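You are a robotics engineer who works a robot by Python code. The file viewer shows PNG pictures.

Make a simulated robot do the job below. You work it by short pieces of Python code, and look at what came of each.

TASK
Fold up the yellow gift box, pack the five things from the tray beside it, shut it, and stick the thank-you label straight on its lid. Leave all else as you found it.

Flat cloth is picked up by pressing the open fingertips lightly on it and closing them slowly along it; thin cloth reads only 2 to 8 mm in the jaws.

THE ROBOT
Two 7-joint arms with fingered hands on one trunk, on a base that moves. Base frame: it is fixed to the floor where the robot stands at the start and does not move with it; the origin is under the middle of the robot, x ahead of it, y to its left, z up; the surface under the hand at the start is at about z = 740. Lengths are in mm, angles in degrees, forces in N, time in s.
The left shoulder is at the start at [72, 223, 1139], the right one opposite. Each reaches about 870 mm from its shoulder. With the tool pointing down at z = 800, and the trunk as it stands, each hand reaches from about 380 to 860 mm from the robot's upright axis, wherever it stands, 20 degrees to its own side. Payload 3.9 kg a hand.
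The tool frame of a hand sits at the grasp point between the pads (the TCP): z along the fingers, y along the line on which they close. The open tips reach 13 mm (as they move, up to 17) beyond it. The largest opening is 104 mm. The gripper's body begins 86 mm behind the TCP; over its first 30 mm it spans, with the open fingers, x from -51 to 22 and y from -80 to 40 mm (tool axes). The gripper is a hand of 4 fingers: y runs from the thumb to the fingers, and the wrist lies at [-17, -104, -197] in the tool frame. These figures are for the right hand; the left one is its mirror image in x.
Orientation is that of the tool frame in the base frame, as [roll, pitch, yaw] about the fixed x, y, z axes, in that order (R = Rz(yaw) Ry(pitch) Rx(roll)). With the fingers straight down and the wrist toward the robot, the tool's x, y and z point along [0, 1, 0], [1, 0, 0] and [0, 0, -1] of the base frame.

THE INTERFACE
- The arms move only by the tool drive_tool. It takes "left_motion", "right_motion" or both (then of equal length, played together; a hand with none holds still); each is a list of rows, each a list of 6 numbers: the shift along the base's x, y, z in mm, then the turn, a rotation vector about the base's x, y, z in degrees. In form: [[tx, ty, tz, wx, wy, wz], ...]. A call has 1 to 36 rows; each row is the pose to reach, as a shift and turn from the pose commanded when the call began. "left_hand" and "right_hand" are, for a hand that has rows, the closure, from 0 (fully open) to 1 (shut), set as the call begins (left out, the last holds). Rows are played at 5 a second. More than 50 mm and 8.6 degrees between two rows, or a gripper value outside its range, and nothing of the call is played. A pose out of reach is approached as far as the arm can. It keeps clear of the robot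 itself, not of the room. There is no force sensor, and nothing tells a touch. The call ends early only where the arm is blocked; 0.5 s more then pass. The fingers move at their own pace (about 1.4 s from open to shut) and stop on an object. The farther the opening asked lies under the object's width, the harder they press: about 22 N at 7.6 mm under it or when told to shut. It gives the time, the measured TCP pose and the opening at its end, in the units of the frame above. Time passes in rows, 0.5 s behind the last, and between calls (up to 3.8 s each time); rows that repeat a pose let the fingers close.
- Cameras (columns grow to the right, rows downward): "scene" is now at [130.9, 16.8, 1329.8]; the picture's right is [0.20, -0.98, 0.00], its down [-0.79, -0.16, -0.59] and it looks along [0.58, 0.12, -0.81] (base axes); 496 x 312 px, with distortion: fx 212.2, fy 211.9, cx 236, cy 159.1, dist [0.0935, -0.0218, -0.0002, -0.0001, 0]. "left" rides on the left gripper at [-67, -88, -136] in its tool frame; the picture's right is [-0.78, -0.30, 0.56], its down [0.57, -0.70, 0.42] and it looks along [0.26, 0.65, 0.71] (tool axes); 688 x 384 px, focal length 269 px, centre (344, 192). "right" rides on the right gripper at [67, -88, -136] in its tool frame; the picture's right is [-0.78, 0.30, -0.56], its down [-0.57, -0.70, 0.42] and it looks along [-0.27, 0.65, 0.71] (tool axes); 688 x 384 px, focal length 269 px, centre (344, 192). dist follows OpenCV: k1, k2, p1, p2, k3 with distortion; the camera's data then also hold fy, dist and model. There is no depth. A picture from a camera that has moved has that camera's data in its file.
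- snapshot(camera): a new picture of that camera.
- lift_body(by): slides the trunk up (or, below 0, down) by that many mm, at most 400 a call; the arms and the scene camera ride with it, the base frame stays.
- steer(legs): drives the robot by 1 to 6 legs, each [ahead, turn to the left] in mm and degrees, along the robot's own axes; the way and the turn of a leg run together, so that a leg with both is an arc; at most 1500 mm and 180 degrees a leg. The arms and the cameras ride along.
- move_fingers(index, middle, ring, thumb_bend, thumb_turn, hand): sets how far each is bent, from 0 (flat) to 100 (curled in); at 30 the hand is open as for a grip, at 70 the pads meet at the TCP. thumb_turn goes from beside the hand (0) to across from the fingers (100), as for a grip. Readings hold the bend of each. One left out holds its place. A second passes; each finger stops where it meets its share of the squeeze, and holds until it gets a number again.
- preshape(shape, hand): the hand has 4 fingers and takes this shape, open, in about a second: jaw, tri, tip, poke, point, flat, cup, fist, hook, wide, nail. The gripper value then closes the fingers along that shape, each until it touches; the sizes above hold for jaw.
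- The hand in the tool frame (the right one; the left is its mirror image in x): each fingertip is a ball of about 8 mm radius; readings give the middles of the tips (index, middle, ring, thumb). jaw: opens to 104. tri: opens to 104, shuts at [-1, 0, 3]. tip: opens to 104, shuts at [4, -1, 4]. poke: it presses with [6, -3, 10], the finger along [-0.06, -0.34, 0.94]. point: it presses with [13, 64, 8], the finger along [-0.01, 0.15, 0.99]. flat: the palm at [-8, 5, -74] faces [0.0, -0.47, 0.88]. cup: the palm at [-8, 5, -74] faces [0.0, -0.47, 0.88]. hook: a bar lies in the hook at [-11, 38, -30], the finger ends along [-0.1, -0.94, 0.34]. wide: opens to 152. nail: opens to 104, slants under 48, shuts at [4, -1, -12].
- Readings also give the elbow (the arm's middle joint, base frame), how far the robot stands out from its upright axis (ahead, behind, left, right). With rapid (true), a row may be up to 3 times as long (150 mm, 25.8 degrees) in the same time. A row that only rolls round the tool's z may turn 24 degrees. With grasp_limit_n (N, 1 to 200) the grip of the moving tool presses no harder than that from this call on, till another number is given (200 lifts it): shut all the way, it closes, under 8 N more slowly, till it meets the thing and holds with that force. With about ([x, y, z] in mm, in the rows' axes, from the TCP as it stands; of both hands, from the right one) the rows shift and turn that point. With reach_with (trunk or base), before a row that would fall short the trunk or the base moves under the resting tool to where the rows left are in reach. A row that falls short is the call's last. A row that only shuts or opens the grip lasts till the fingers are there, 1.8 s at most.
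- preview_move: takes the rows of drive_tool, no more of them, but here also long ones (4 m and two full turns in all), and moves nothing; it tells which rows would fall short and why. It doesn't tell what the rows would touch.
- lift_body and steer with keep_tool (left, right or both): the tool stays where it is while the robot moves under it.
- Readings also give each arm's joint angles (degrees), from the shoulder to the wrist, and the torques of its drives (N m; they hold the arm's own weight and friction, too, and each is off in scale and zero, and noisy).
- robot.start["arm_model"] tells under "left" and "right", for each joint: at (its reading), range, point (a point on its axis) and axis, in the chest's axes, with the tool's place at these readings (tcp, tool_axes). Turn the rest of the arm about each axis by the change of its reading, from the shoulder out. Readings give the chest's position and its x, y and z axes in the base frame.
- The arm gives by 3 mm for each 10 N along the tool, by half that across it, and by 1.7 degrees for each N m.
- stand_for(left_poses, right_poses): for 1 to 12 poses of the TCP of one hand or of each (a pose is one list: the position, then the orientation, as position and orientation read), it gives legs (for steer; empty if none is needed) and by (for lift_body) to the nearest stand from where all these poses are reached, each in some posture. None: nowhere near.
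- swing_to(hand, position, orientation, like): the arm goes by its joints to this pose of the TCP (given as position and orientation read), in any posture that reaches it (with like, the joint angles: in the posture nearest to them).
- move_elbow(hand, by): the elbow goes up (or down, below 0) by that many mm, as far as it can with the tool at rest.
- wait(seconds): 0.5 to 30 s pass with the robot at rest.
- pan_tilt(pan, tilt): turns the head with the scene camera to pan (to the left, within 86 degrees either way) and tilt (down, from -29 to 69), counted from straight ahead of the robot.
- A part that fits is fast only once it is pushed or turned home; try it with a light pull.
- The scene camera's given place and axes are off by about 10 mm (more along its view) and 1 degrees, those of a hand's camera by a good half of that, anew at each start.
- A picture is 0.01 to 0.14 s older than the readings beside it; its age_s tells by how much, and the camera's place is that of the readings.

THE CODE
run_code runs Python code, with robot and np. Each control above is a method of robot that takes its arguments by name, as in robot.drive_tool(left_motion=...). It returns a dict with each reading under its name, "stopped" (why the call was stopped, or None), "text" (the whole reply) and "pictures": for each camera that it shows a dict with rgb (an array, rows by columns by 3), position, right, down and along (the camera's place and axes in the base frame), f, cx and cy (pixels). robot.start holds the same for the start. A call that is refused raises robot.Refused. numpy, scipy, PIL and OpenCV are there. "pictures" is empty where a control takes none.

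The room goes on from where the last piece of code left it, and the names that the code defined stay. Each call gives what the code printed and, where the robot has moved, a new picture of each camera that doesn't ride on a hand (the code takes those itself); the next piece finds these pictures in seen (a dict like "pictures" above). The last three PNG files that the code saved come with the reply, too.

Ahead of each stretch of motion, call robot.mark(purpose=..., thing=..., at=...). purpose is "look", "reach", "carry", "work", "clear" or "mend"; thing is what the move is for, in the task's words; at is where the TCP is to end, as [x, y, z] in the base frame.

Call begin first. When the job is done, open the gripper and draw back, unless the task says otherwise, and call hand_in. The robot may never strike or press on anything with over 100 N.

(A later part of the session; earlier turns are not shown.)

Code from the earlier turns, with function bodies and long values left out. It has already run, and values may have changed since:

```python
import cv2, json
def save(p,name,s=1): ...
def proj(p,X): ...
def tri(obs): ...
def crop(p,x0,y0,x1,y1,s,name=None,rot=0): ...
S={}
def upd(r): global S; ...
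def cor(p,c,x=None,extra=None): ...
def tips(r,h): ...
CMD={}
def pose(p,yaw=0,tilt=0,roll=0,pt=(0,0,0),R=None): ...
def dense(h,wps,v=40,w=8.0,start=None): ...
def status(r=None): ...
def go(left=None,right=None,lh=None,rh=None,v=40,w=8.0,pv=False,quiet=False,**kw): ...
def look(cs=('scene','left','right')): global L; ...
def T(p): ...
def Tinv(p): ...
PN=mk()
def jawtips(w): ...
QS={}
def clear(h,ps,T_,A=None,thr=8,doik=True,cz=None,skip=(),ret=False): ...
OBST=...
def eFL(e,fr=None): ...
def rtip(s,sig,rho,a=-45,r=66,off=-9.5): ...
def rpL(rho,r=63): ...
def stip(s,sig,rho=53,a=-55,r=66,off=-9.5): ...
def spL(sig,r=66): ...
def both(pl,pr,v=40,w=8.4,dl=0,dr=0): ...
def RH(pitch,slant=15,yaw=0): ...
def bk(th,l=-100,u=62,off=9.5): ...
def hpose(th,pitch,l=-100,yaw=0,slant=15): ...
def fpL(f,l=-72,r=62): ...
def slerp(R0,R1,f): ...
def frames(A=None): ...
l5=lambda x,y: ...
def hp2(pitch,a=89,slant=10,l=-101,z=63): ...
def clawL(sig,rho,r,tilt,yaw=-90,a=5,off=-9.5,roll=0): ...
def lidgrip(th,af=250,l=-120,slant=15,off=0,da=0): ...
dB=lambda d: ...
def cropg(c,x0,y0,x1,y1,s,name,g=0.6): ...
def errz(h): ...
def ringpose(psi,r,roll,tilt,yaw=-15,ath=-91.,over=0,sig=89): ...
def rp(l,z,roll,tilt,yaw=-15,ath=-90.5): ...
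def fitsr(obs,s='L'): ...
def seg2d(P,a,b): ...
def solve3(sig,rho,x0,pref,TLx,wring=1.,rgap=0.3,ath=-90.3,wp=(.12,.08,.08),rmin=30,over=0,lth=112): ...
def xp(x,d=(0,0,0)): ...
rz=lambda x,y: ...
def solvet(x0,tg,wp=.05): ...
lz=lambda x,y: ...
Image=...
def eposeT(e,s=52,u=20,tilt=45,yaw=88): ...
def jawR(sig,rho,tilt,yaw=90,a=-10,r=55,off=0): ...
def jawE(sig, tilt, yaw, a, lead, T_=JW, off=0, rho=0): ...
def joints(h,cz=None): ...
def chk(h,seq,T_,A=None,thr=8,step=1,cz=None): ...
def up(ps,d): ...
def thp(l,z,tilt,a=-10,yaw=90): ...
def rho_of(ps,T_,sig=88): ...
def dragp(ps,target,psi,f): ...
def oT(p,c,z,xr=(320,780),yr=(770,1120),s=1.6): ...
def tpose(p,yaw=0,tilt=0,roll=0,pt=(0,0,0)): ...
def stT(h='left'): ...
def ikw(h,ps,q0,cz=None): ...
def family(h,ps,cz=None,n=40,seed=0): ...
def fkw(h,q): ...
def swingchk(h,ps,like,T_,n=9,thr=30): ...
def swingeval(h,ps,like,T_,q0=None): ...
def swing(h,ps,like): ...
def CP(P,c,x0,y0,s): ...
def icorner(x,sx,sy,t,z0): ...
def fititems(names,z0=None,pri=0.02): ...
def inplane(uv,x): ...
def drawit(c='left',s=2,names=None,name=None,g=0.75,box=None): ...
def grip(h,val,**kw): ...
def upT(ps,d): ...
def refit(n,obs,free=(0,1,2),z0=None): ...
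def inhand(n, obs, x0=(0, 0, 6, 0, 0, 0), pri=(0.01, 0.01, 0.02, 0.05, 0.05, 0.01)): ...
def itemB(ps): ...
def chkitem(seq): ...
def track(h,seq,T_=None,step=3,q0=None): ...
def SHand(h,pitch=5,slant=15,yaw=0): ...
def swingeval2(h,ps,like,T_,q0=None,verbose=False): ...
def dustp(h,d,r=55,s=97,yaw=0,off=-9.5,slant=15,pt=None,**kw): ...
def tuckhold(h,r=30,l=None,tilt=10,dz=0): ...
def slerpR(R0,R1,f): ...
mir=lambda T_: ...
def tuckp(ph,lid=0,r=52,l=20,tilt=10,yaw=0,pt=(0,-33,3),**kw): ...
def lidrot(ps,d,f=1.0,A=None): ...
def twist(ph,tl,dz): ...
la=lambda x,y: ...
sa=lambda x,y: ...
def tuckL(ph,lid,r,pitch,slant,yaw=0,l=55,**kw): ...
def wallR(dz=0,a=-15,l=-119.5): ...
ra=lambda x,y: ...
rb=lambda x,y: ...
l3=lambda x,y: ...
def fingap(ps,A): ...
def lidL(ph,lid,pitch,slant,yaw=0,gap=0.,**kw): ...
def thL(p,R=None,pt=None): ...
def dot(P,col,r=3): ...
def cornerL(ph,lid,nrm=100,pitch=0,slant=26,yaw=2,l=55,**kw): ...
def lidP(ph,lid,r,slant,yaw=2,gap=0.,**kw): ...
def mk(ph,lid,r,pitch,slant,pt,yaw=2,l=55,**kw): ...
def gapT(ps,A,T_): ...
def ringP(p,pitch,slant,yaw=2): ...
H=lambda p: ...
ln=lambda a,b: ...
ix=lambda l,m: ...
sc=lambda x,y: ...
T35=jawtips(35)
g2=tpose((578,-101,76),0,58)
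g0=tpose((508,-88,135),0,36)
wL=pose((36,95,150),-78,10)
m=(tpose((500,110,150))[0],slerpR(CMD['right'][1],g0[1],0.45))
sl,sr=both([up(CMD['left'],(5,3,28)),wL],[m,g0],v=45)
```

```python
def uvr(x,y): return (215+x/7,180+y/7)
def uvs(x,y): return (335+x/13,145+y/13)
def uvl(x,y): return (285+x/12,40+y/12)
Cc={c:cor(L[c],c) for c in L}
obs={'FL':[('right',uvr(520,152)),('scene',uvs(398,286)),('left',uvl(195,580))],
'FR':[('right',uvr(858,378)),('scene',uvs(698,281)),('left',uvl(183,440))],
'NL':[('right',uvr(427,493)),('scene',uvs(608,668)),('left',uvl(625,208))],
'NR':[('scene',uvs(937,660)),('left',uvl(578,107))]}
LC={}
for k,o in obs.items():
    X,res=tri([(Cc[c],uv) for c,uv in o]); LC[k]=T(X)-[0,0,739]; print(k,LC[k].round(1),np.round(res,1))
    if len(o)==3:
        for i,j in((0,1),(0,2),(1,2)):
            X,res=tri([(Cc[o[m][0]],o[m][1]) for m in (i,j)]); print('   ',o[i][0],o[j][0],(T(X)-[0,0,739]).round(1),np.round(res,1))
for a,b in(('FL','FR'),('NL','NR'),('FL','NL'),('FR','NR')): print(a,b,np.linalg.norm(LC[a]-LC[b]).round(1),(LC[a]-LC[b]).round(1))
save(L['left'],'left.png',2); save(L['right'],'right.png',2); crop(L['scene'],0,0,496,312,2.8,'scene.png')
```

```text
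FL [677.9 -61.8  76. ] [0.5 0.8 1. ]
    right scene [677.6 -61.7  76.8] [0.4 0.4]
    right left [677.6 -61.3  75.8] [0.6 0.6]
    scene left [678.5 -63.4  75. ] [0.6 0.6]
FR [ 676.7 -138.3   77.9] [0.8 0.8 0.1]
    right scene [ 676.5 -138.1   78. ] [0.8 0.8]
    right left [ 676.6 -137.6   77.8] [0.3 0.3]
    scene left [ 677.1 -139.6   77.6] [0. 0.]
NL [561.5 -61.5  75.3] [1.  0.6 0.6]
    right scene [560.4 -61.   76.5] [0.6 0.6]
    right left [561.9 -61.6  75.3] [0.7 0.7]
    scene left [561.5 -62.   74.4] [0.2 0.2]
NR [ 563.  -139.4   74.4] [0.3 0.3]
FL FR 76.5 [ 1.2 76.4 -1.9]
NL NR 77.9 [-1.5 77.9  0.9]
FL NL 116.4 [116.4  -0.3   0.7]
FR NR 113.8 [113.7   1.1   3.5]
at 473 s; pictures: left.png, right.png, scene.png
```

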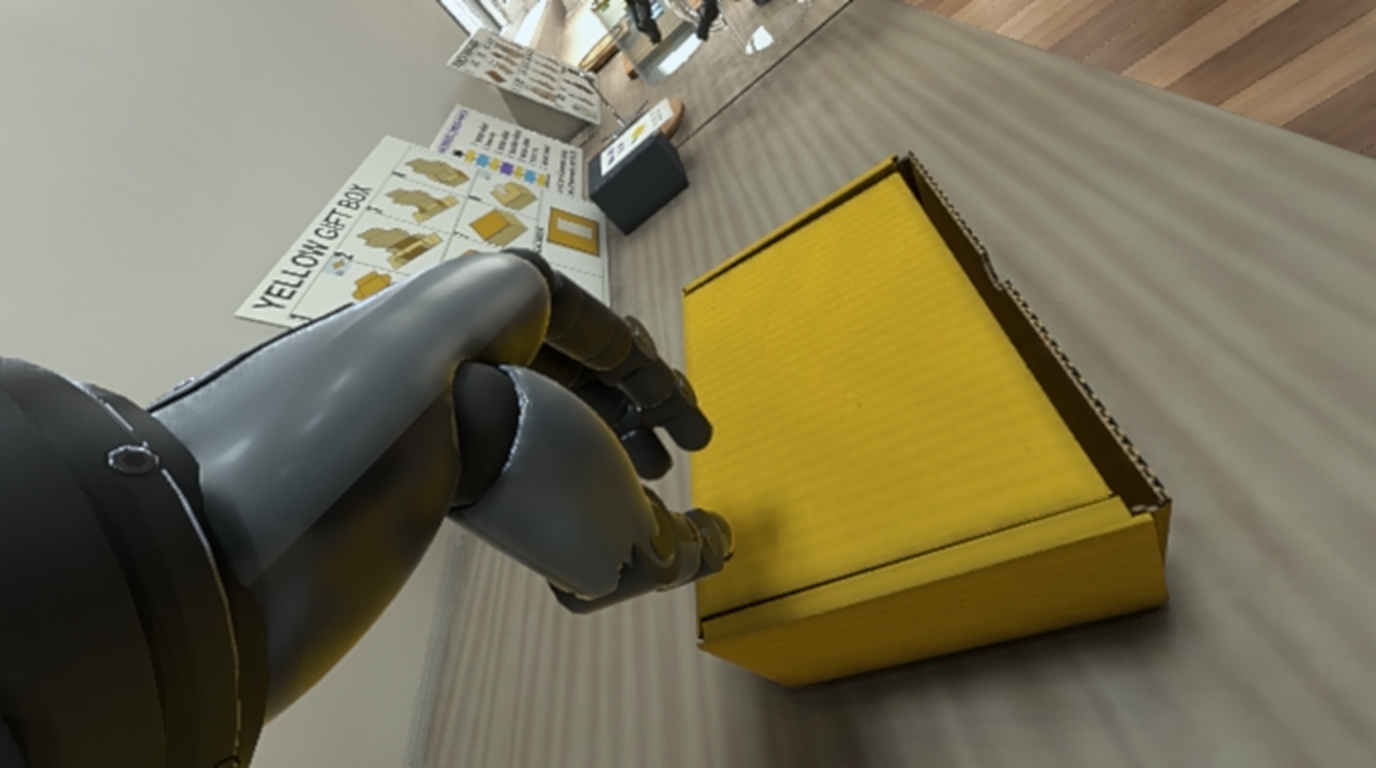

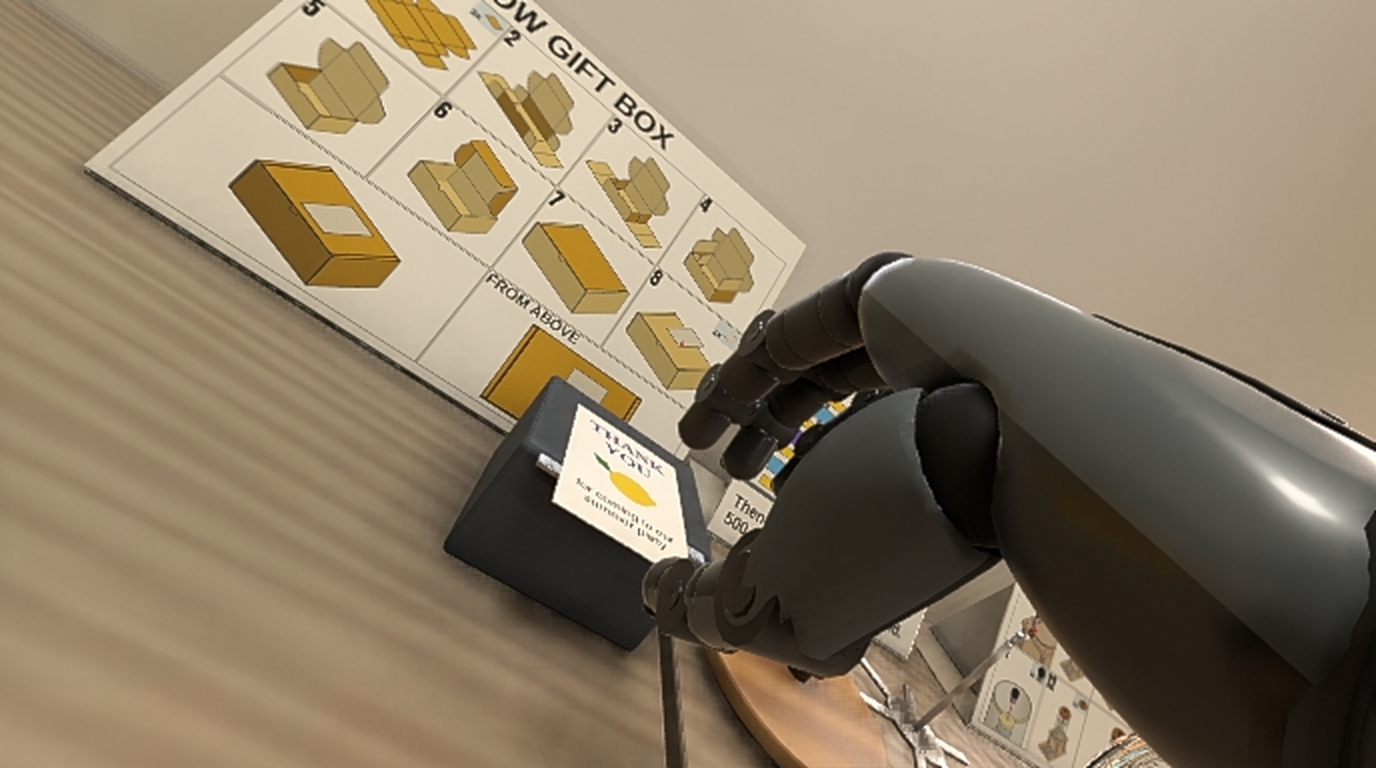

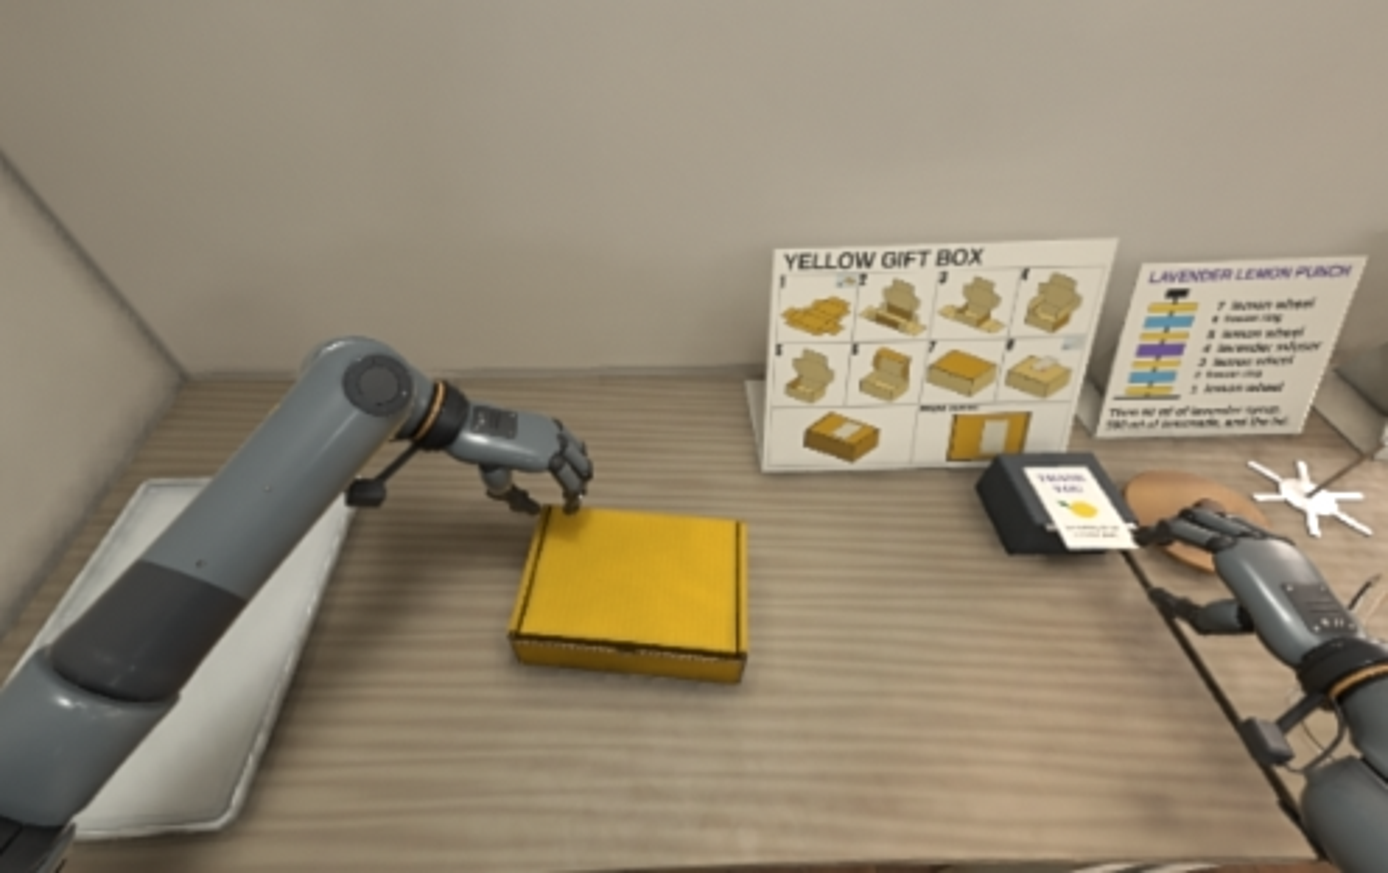

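```python
print(OBST)
g1=tpose((533,-100,80),0,60); g2=tpose((574,-100,77.5),0,60)
QS.clear()
seq=dense('right',[g1,g2],20,6)
for ps in seq: print(T(ps[0]).round(),clear('right',ps,jawtips(36),thr=40,skip=tuple(PN.keys())), np.round(QS['right']))
go(right=[g1,g2],pv=True)
cropg('right',300,130,420,230,10,'card8.png',0.8)
```

```text
[('TRAY', array([340, 800, 700]), array([ 755, 1090,  770])), ('CARD', array([ 740, -170,  700]), array([ 900,  250, 1040])), ('DISP', array([ 590, -160,  700]), array([705, -40, 825])), ('WALL', array([-500, 1110,    0]), array([1000, 1300, 2000])), ('BACK', array([ 940, -500,    0]), array([1100, 1300, 2000]))]
[514. -91. 860.] ik0 el101 w14  [-37.  40.   9. 101.  -3.  14.  44.]
[521. -94. 846.] ik0 el95 w22  [-33.  34.   8.  95.  -2.  22.  38.]
[527. -97. 833.] ik0 el88 w31 DISP indexT:44 [-29.  30.   8.  88.  -1.  31.  33.]
[ 533. -100.  819.] ik0 el79 w40 TABLE forearm:18 DISP middleT:35 [-24.  28.   8.  79.   1.  40.  29.]
[ 547. -100.  818.] ik0 el77 w40 TABLE forearm:17 DISP indexT:22 [-22.  28.   7.  77.   1.  40.  29.]
[ 560. -100.  817.] ik0 el76 w39 TABLE forearm:17 DISP indexT:10 [-19.  28.   7.  76.   1.  39.  29.]
[ 574. -100.  816.] ik0 el74 w39 TABLE forearm:16 DISP indexT:4 [-17.  28.   6.  74.   1.  39.  29.]
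5 rows: every row is in reach
right fingertips at the last pose, as now bent (base frame): [[569.0, -182.0, 838.0], [566.0, -202.0, 838.0], [559.0, -222.0, 840.0], [540.0, -187.0, 791.0]]
at 473 s; pictures: scene, card8.png
```

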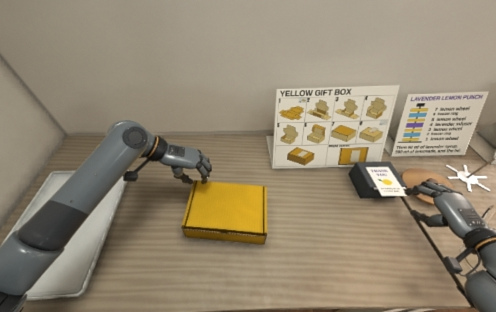

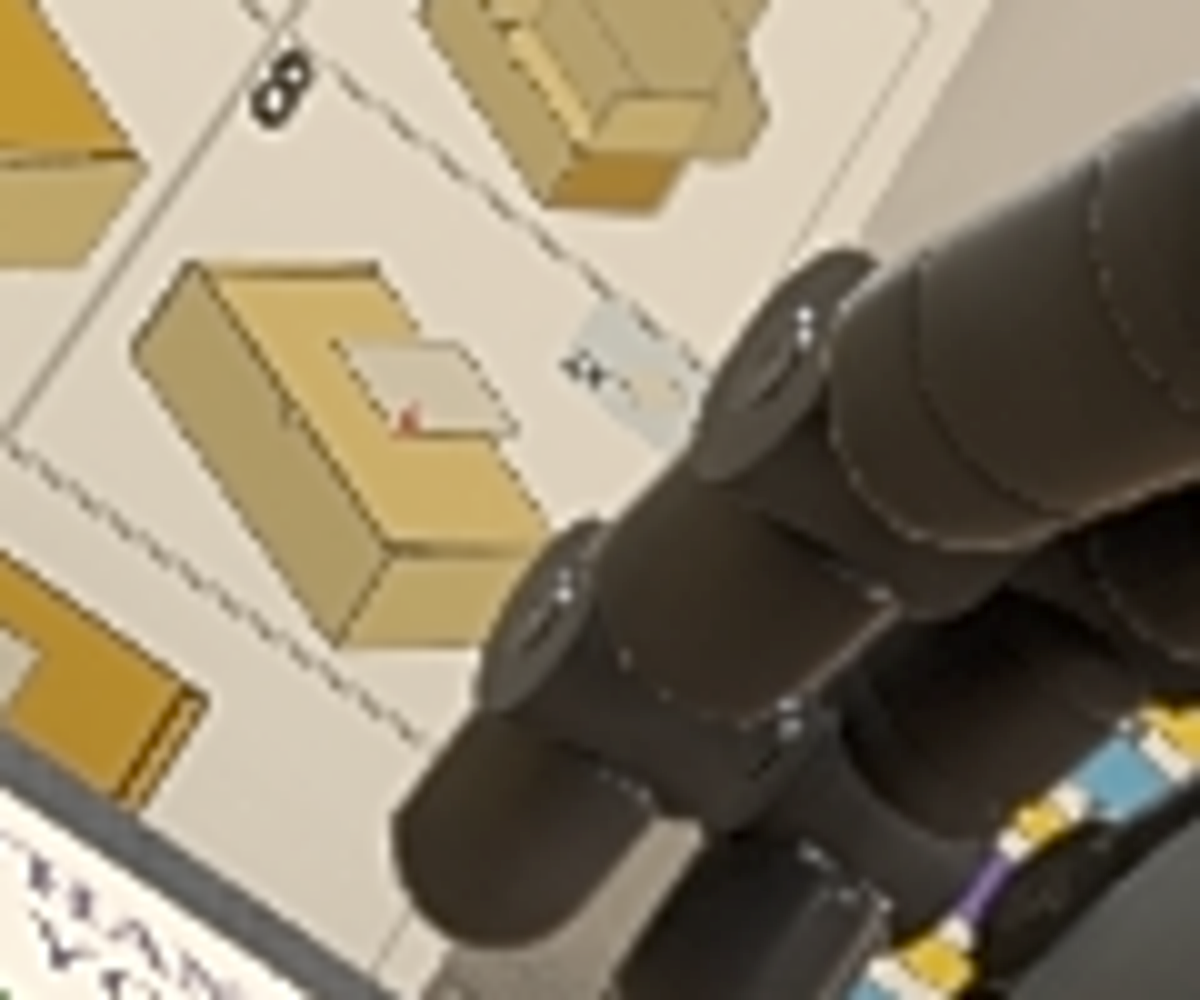

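```python
g1=tpose((535,-100,80),0,58); g2=tpose((574,-100,77.5),0,58)
robot.mark(purpose='reach',thing='thank-you label',at=[float(v) for v in g2[0]])
r=robot.preshape(shape='tri',hand='right'); upd(r)
mid=tpose((516,-94,112),0,46)
go(right=[mid,g1],rh=0.64,v=14,w=5)
print((T(np.array(tips(S,'right')))-[0,0,739]).round(1) if True else '')
look(('right','scene'))
```

```text
t 475.5 rows 5 chest z 1219.0
 left B=[ 36.3  95.  151.1] err=[ 0.3 -0.   1.1] rot=[-0.2 -0.  -0.1] w=21.4 wide bend=[61.0, 61.0, 61.0, 61.0, 100.0]
   q=[20.2, 36.4, -21.0, 108.2, 79.0, -77.4, -47.9] tq=[12.64, 5.35, 7.01, 6.53, 0.2, 0.38, -0.07]
   tipsB=[[32.7, 73.8, 150.1], [51.4, 77.4, 150.7], [70.6, 82.6, 154.5], [32.1, 114.1, 144.8]]
 right B=[  65.6 -523.3   81. ] err=[0.3 0.4 1. ] rot=[0.2 0.1 0.2] w=39.7 tri bend=[56.0, 56.0, 95.0, 54.0, 100.0]
   q=[-24.1, 28.7, 7.9, 79.9, 0.0, 38.0, 31.2] tq=[2.28, 7.76, 4.37, 5.66, -0.23, 0.98, -0.04]
   tipsB=[[81.5, -512.4, 100.8], [83.9, -532.1, 100.9], [20.8, -558.8, 103.6], [52.2, -525.4, 54.4]]
[[ 552.5  -90.9  100.8]
 [ 552.4 -110.7  100.9]
 [ 486.5 -129.3  103.6]
 [ 521.8 -100.    54.4]]
at 475 s; pictures: scene, right.png, scene.png
```

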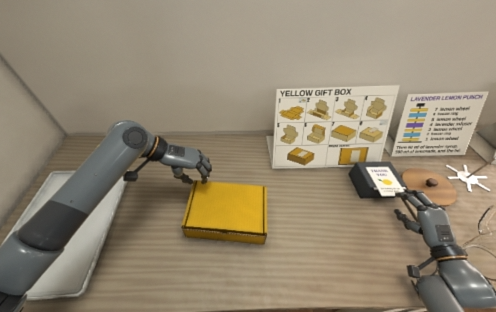

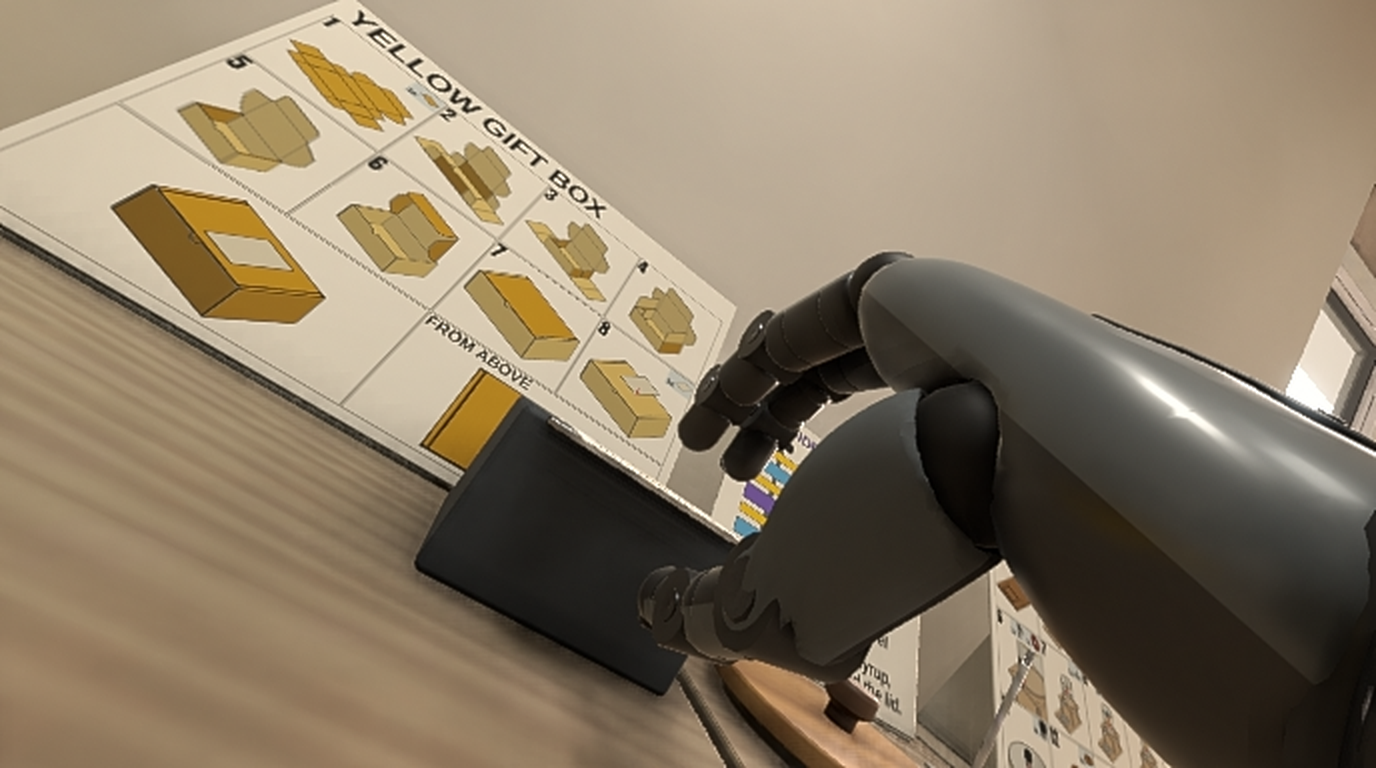

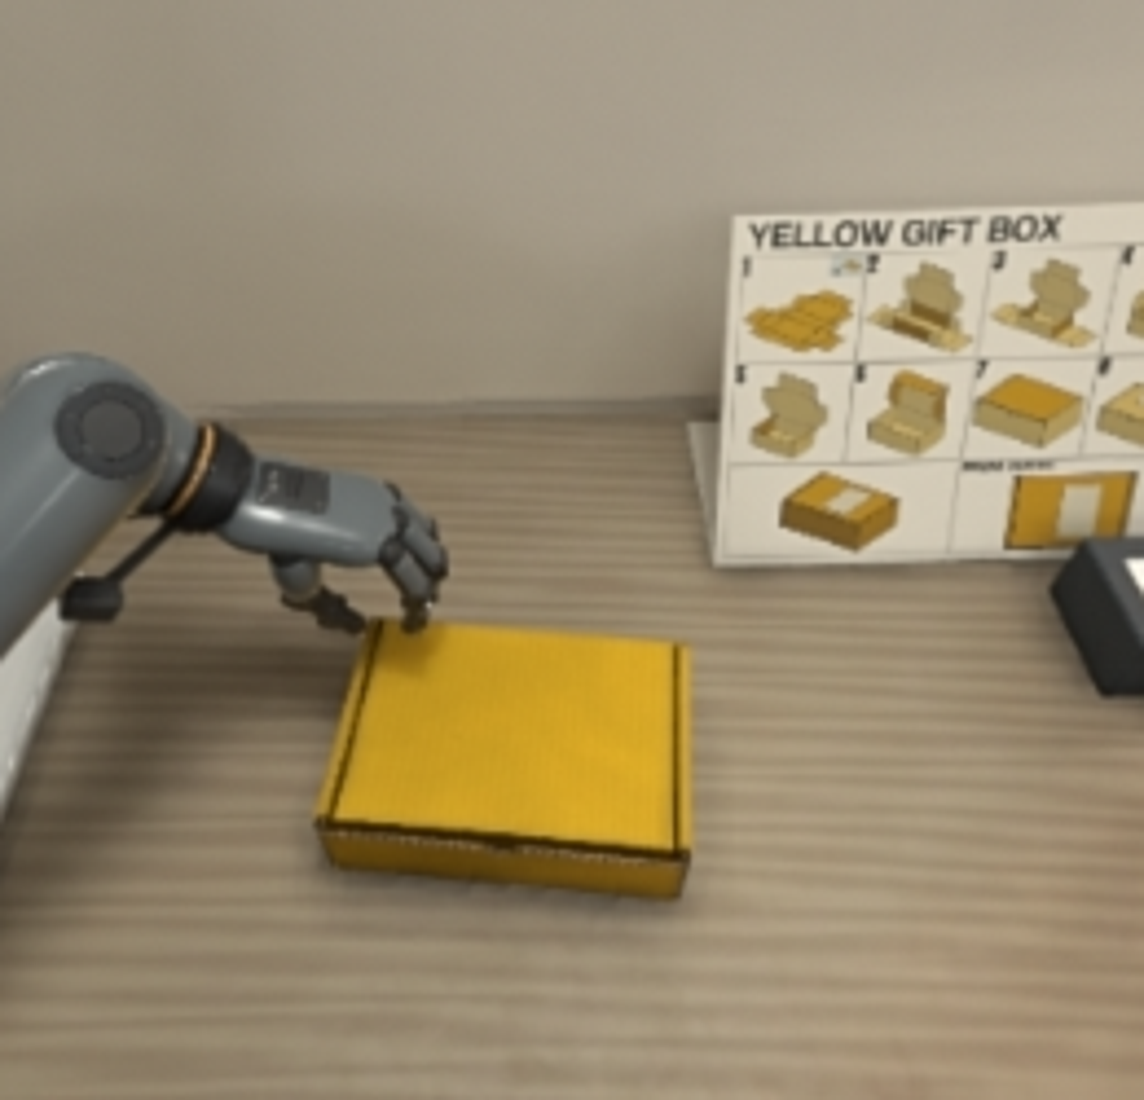

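```python
pr=cor(L['right'],'right'); print(T(pr['position'])-[0,0,739])
x0,y0,x1,y1,s=250,185,390,285,10
im=np.array(crop(L['right'],x0,y0,x1,y1,s)).copy()
LCm={'FL':(677.5,-61.7,76),'FR':(677.5,-138.3,76),'NL':(561.7,-61.7,75.5),'NR':(561.7,-138.3,75.5)}
for k,p in LCm.items():
    uv=proj(pr,Tinv(np.array(p)+[0,0,739]))[0]; q=((uv-[x0,y0])*s).astype(int); cv2.drawMarker(im,tuple(int(v) for v in q),(255,0,0),cv2.MARKER_CROSS,14,1); cv2.putText(im,k,(int(q[0])+6,int(q[1])-6),0,0.6,(255,0,0),1)
for z in (70,72,74):
    uv=proj(pr,Tinv(np.array([[561.7,-61.7,z+739]])))[0]; q=((uv-[x0,y0])*s).astype(int); cv2.drawMarker(im,tuple(int(v) for v in q),(0,255,0),cv2.MARKER_CROSS,8,1)
Image.fromarray(im).save('a.png')
crop(L['scene'],340,140,440,240,11,'b.png')
```

```text
[378.55137789 -28.85046654  77.41755697]
at 475 s; pictures: a.png, b.png
```

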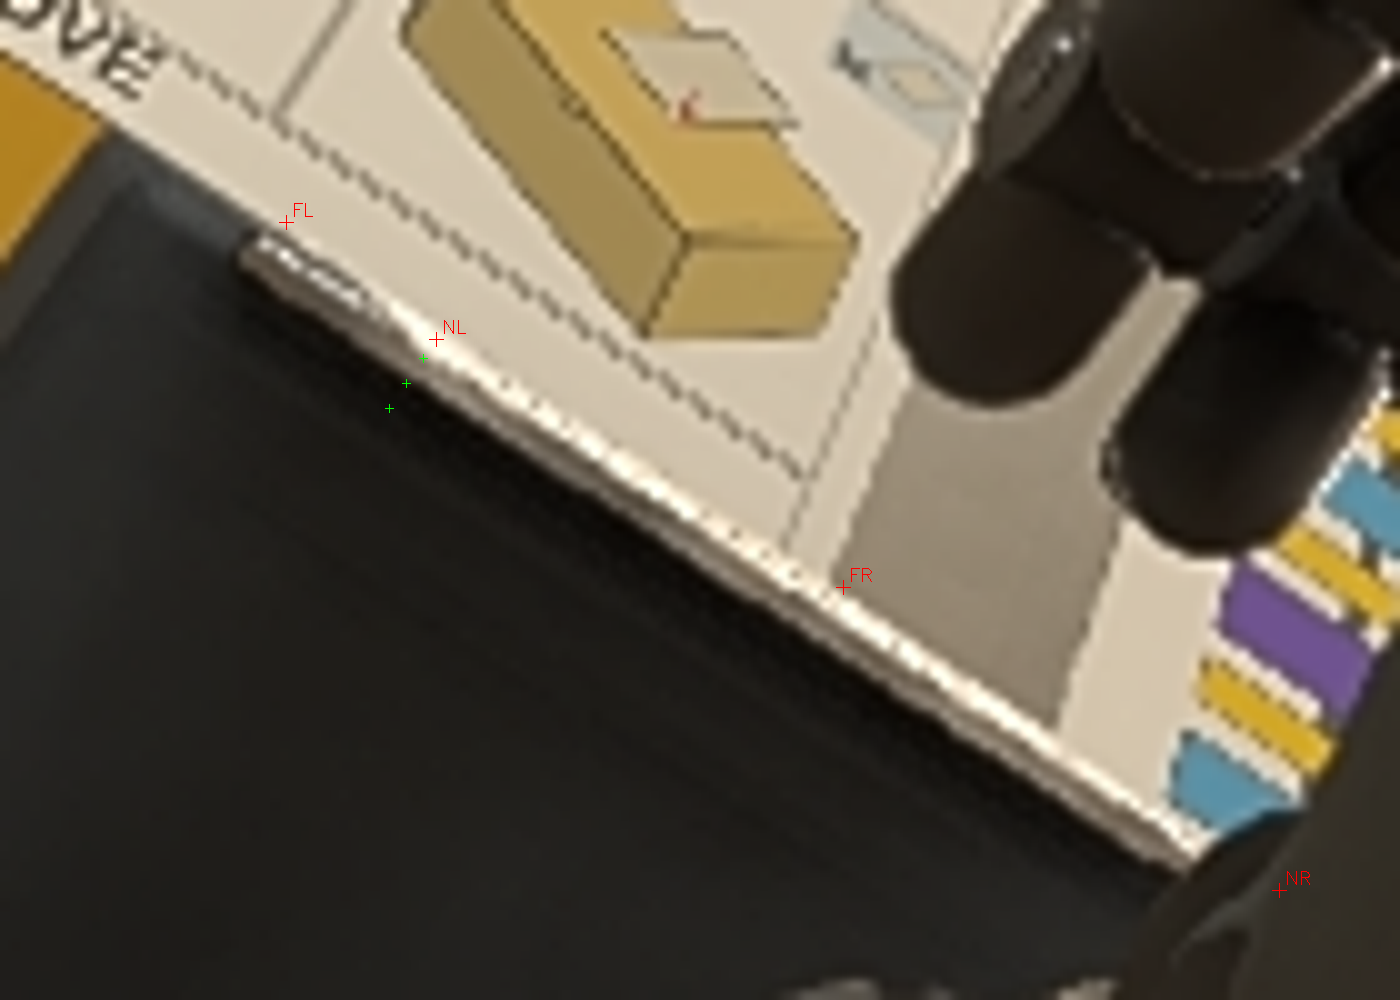

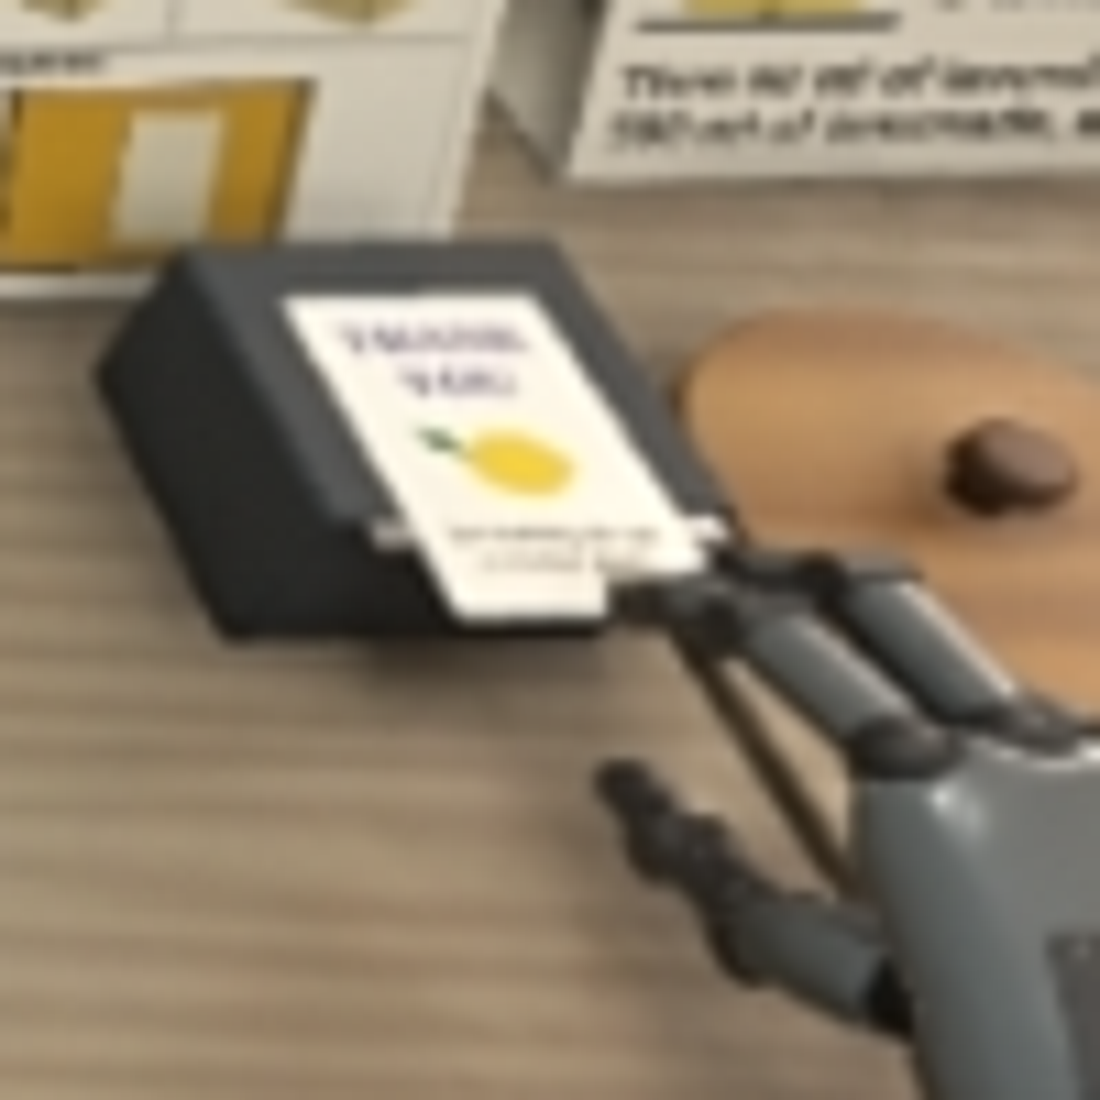

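```python
g2=tpose((574,-100,76),0,58)
go(right=[g2],rh=0.74,v=14,w=5,quiet=True)
robot.mark(purpose='reach',thing='thank-you label',at=[float(v) for v in g2[0]])
r=grip('right',1.0,grasp_limit_n=12); status()
print((T(np.array(tips(S,'right')))-[0,0,739]).round(1))
look(('right',)); crop(L['scene'],340,140,440,240,10,'b.png'); cropg('right',230,150,430,330,6,'a.png',0.7)
```

```text
left B=[ 36.2  95.2 151.1] err=[0.2 0.2 1.1] rot=[-0.2 -0.  -0.1] w=21.4 wide bend=[61.0, 61.0, 61.0, 61.0, 100.0]
   q=[20.2, 36.3, -21.0, 108.1, 79.0, -77.4, -47.9] tq=[12.27, 5.48, 6.89, 6.21, 0.16, 0.41, -0.08]
   tipsB=[[32.5, 74.1, 150.1], [51.2, 77.7, 150.7], [70.5, 82.8, 154.5], [31.9, 114.4, 144.8]]
 right B=[ 102.8 -519.3   77.5] err=[-1.2 -0.5  1.5] rot=[ 0.1 -0.3  0.2] w=2.3 tri bend=[69.0, 69.0, 98.0, 72.0, 100.0]
   q=[-17.7, 29.4, 6.3, 75.0, 0.5, 36.9, 30.6] tq=[2.38, 6.11, 2.59, 3.23, -0.49, 0.08, -0.22]
   tipsB=[[109.6, -511.3, 82.0], [111.9, -529.1, 84.6], [53.5, -556.2, 102.0], [101.6, -519.3, 71.5]]
[[ 580.4  -93.3   82. ]
 [ 580.6 -111.2   84.6]
 [ 519.2 -130.8  102. ]
 [ 571.5 -100.2   71.5]]
at 479 s; pictures: scene, right.png, b.png, a.png
```

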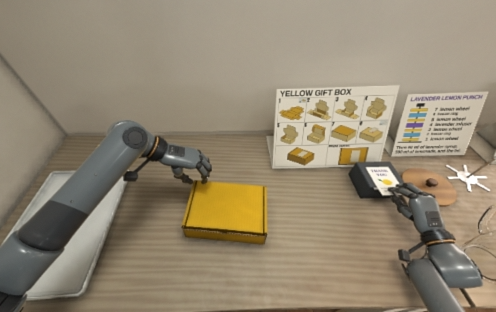

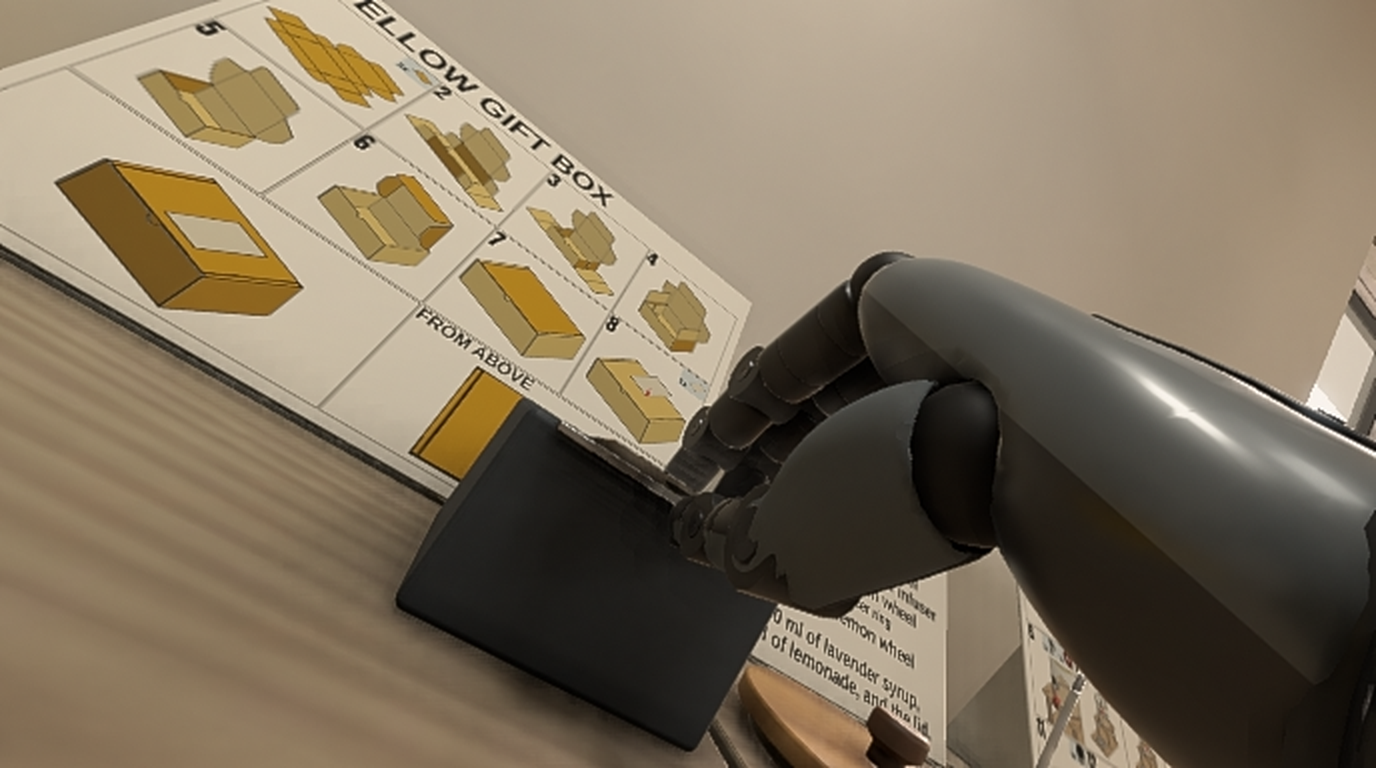

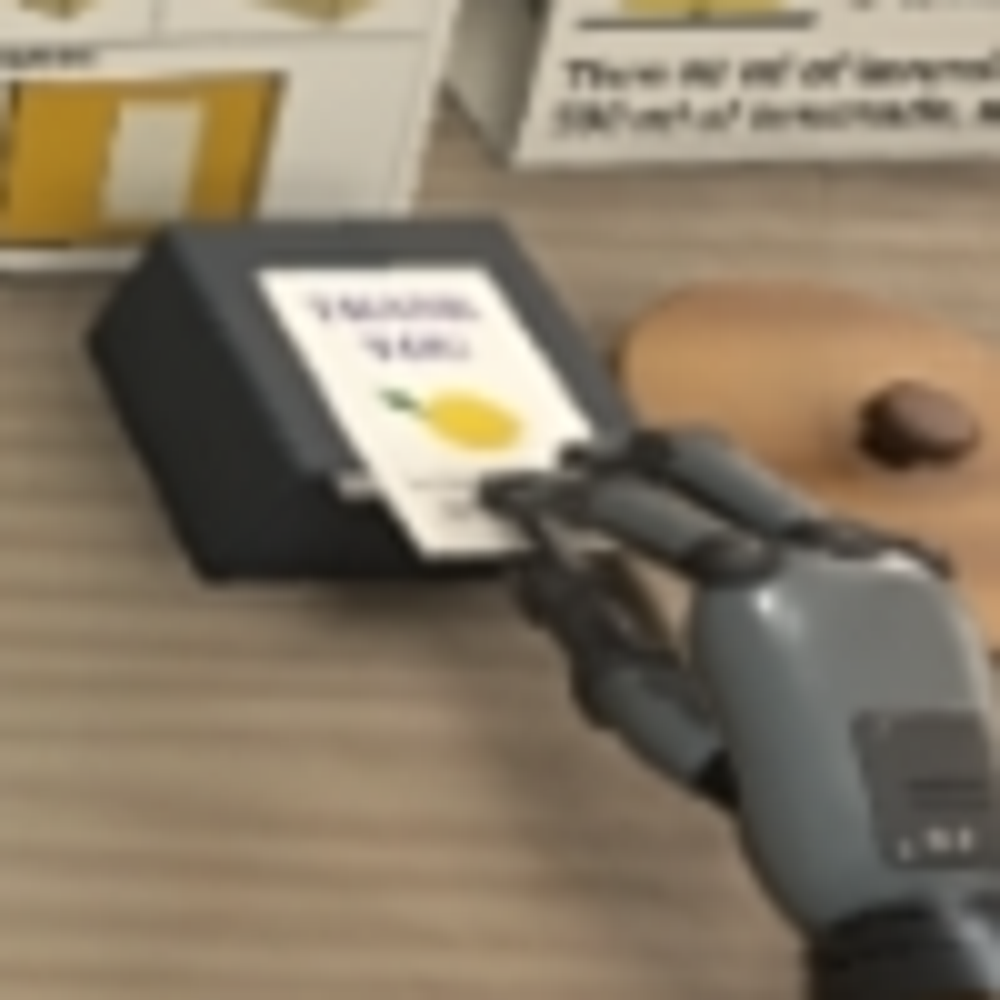

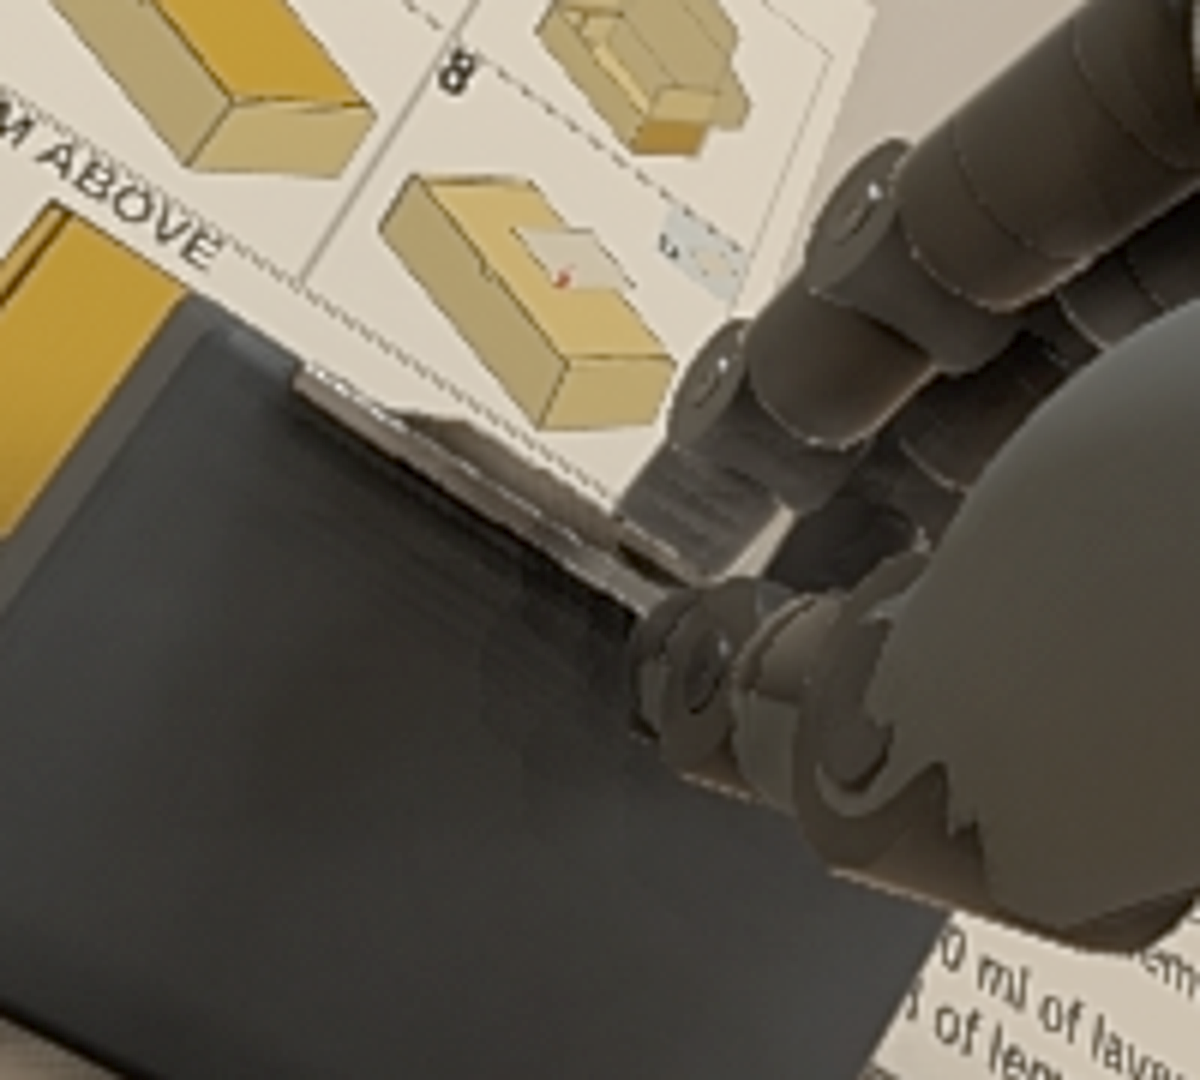

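```python
p1=tpose((582,-100,104),0,58)
robot.mark(purpose='work',thing='thank-you label',at=[float(v) for v in p1[0]])
go(right=[p1],v=5,w=5)
look(('right',)); crop(L['scene'],340,130,440,230,10,'b.png'); cropg('left',270,30,370,110,12,'a.png',0.8)
```

```text
t 481.1 rows 6 chest z 1219.0
 left B=[ 36.6  95.1 151. ] err=[0.6 0.1 1. ] rot=[-0.2 -0.  -0.1] w=21.4 wide bend=[61.0, 61.0, 61.0, 61.0, 100.0]
   q=[20.2, 36.3, -21.0, 108.2, 79.0, -77.4, -47.9] tq=[12.13, 5.62, 6.85, 6.22, 0.17, 0.37, -0.08]
   tipsB=[[33.0, 73.9, 150.0], [51.7, 77.5, 150.6], [70.9, 82.7, 154.4], [32.4, 114.2, 144.7]]
 right B=[ 111.4 -518.   103.4] err=[-0.5 -0.2 -0.6] rot=[0.1 0.2 0.1] w=2.2 tri bend=[70.0, 70.0, 100.0, 71.0, 100.0]
   q=[-18.9, 30.6, 7.3, 80.1, 0.0, 32.4, 32.4] tq=[4.85, 7.43, 4.49, 5.47, -0.22, 1.15, -0.14]
   tipsB=[[116.4, -510.1, 107.0], [118.6, -528.6, 108.8], [58.9, -555.3, 132.6], [109.4, -518.3, 99.0]]
at 481 s; pictures: scene, right.png, b.png, a.png
```

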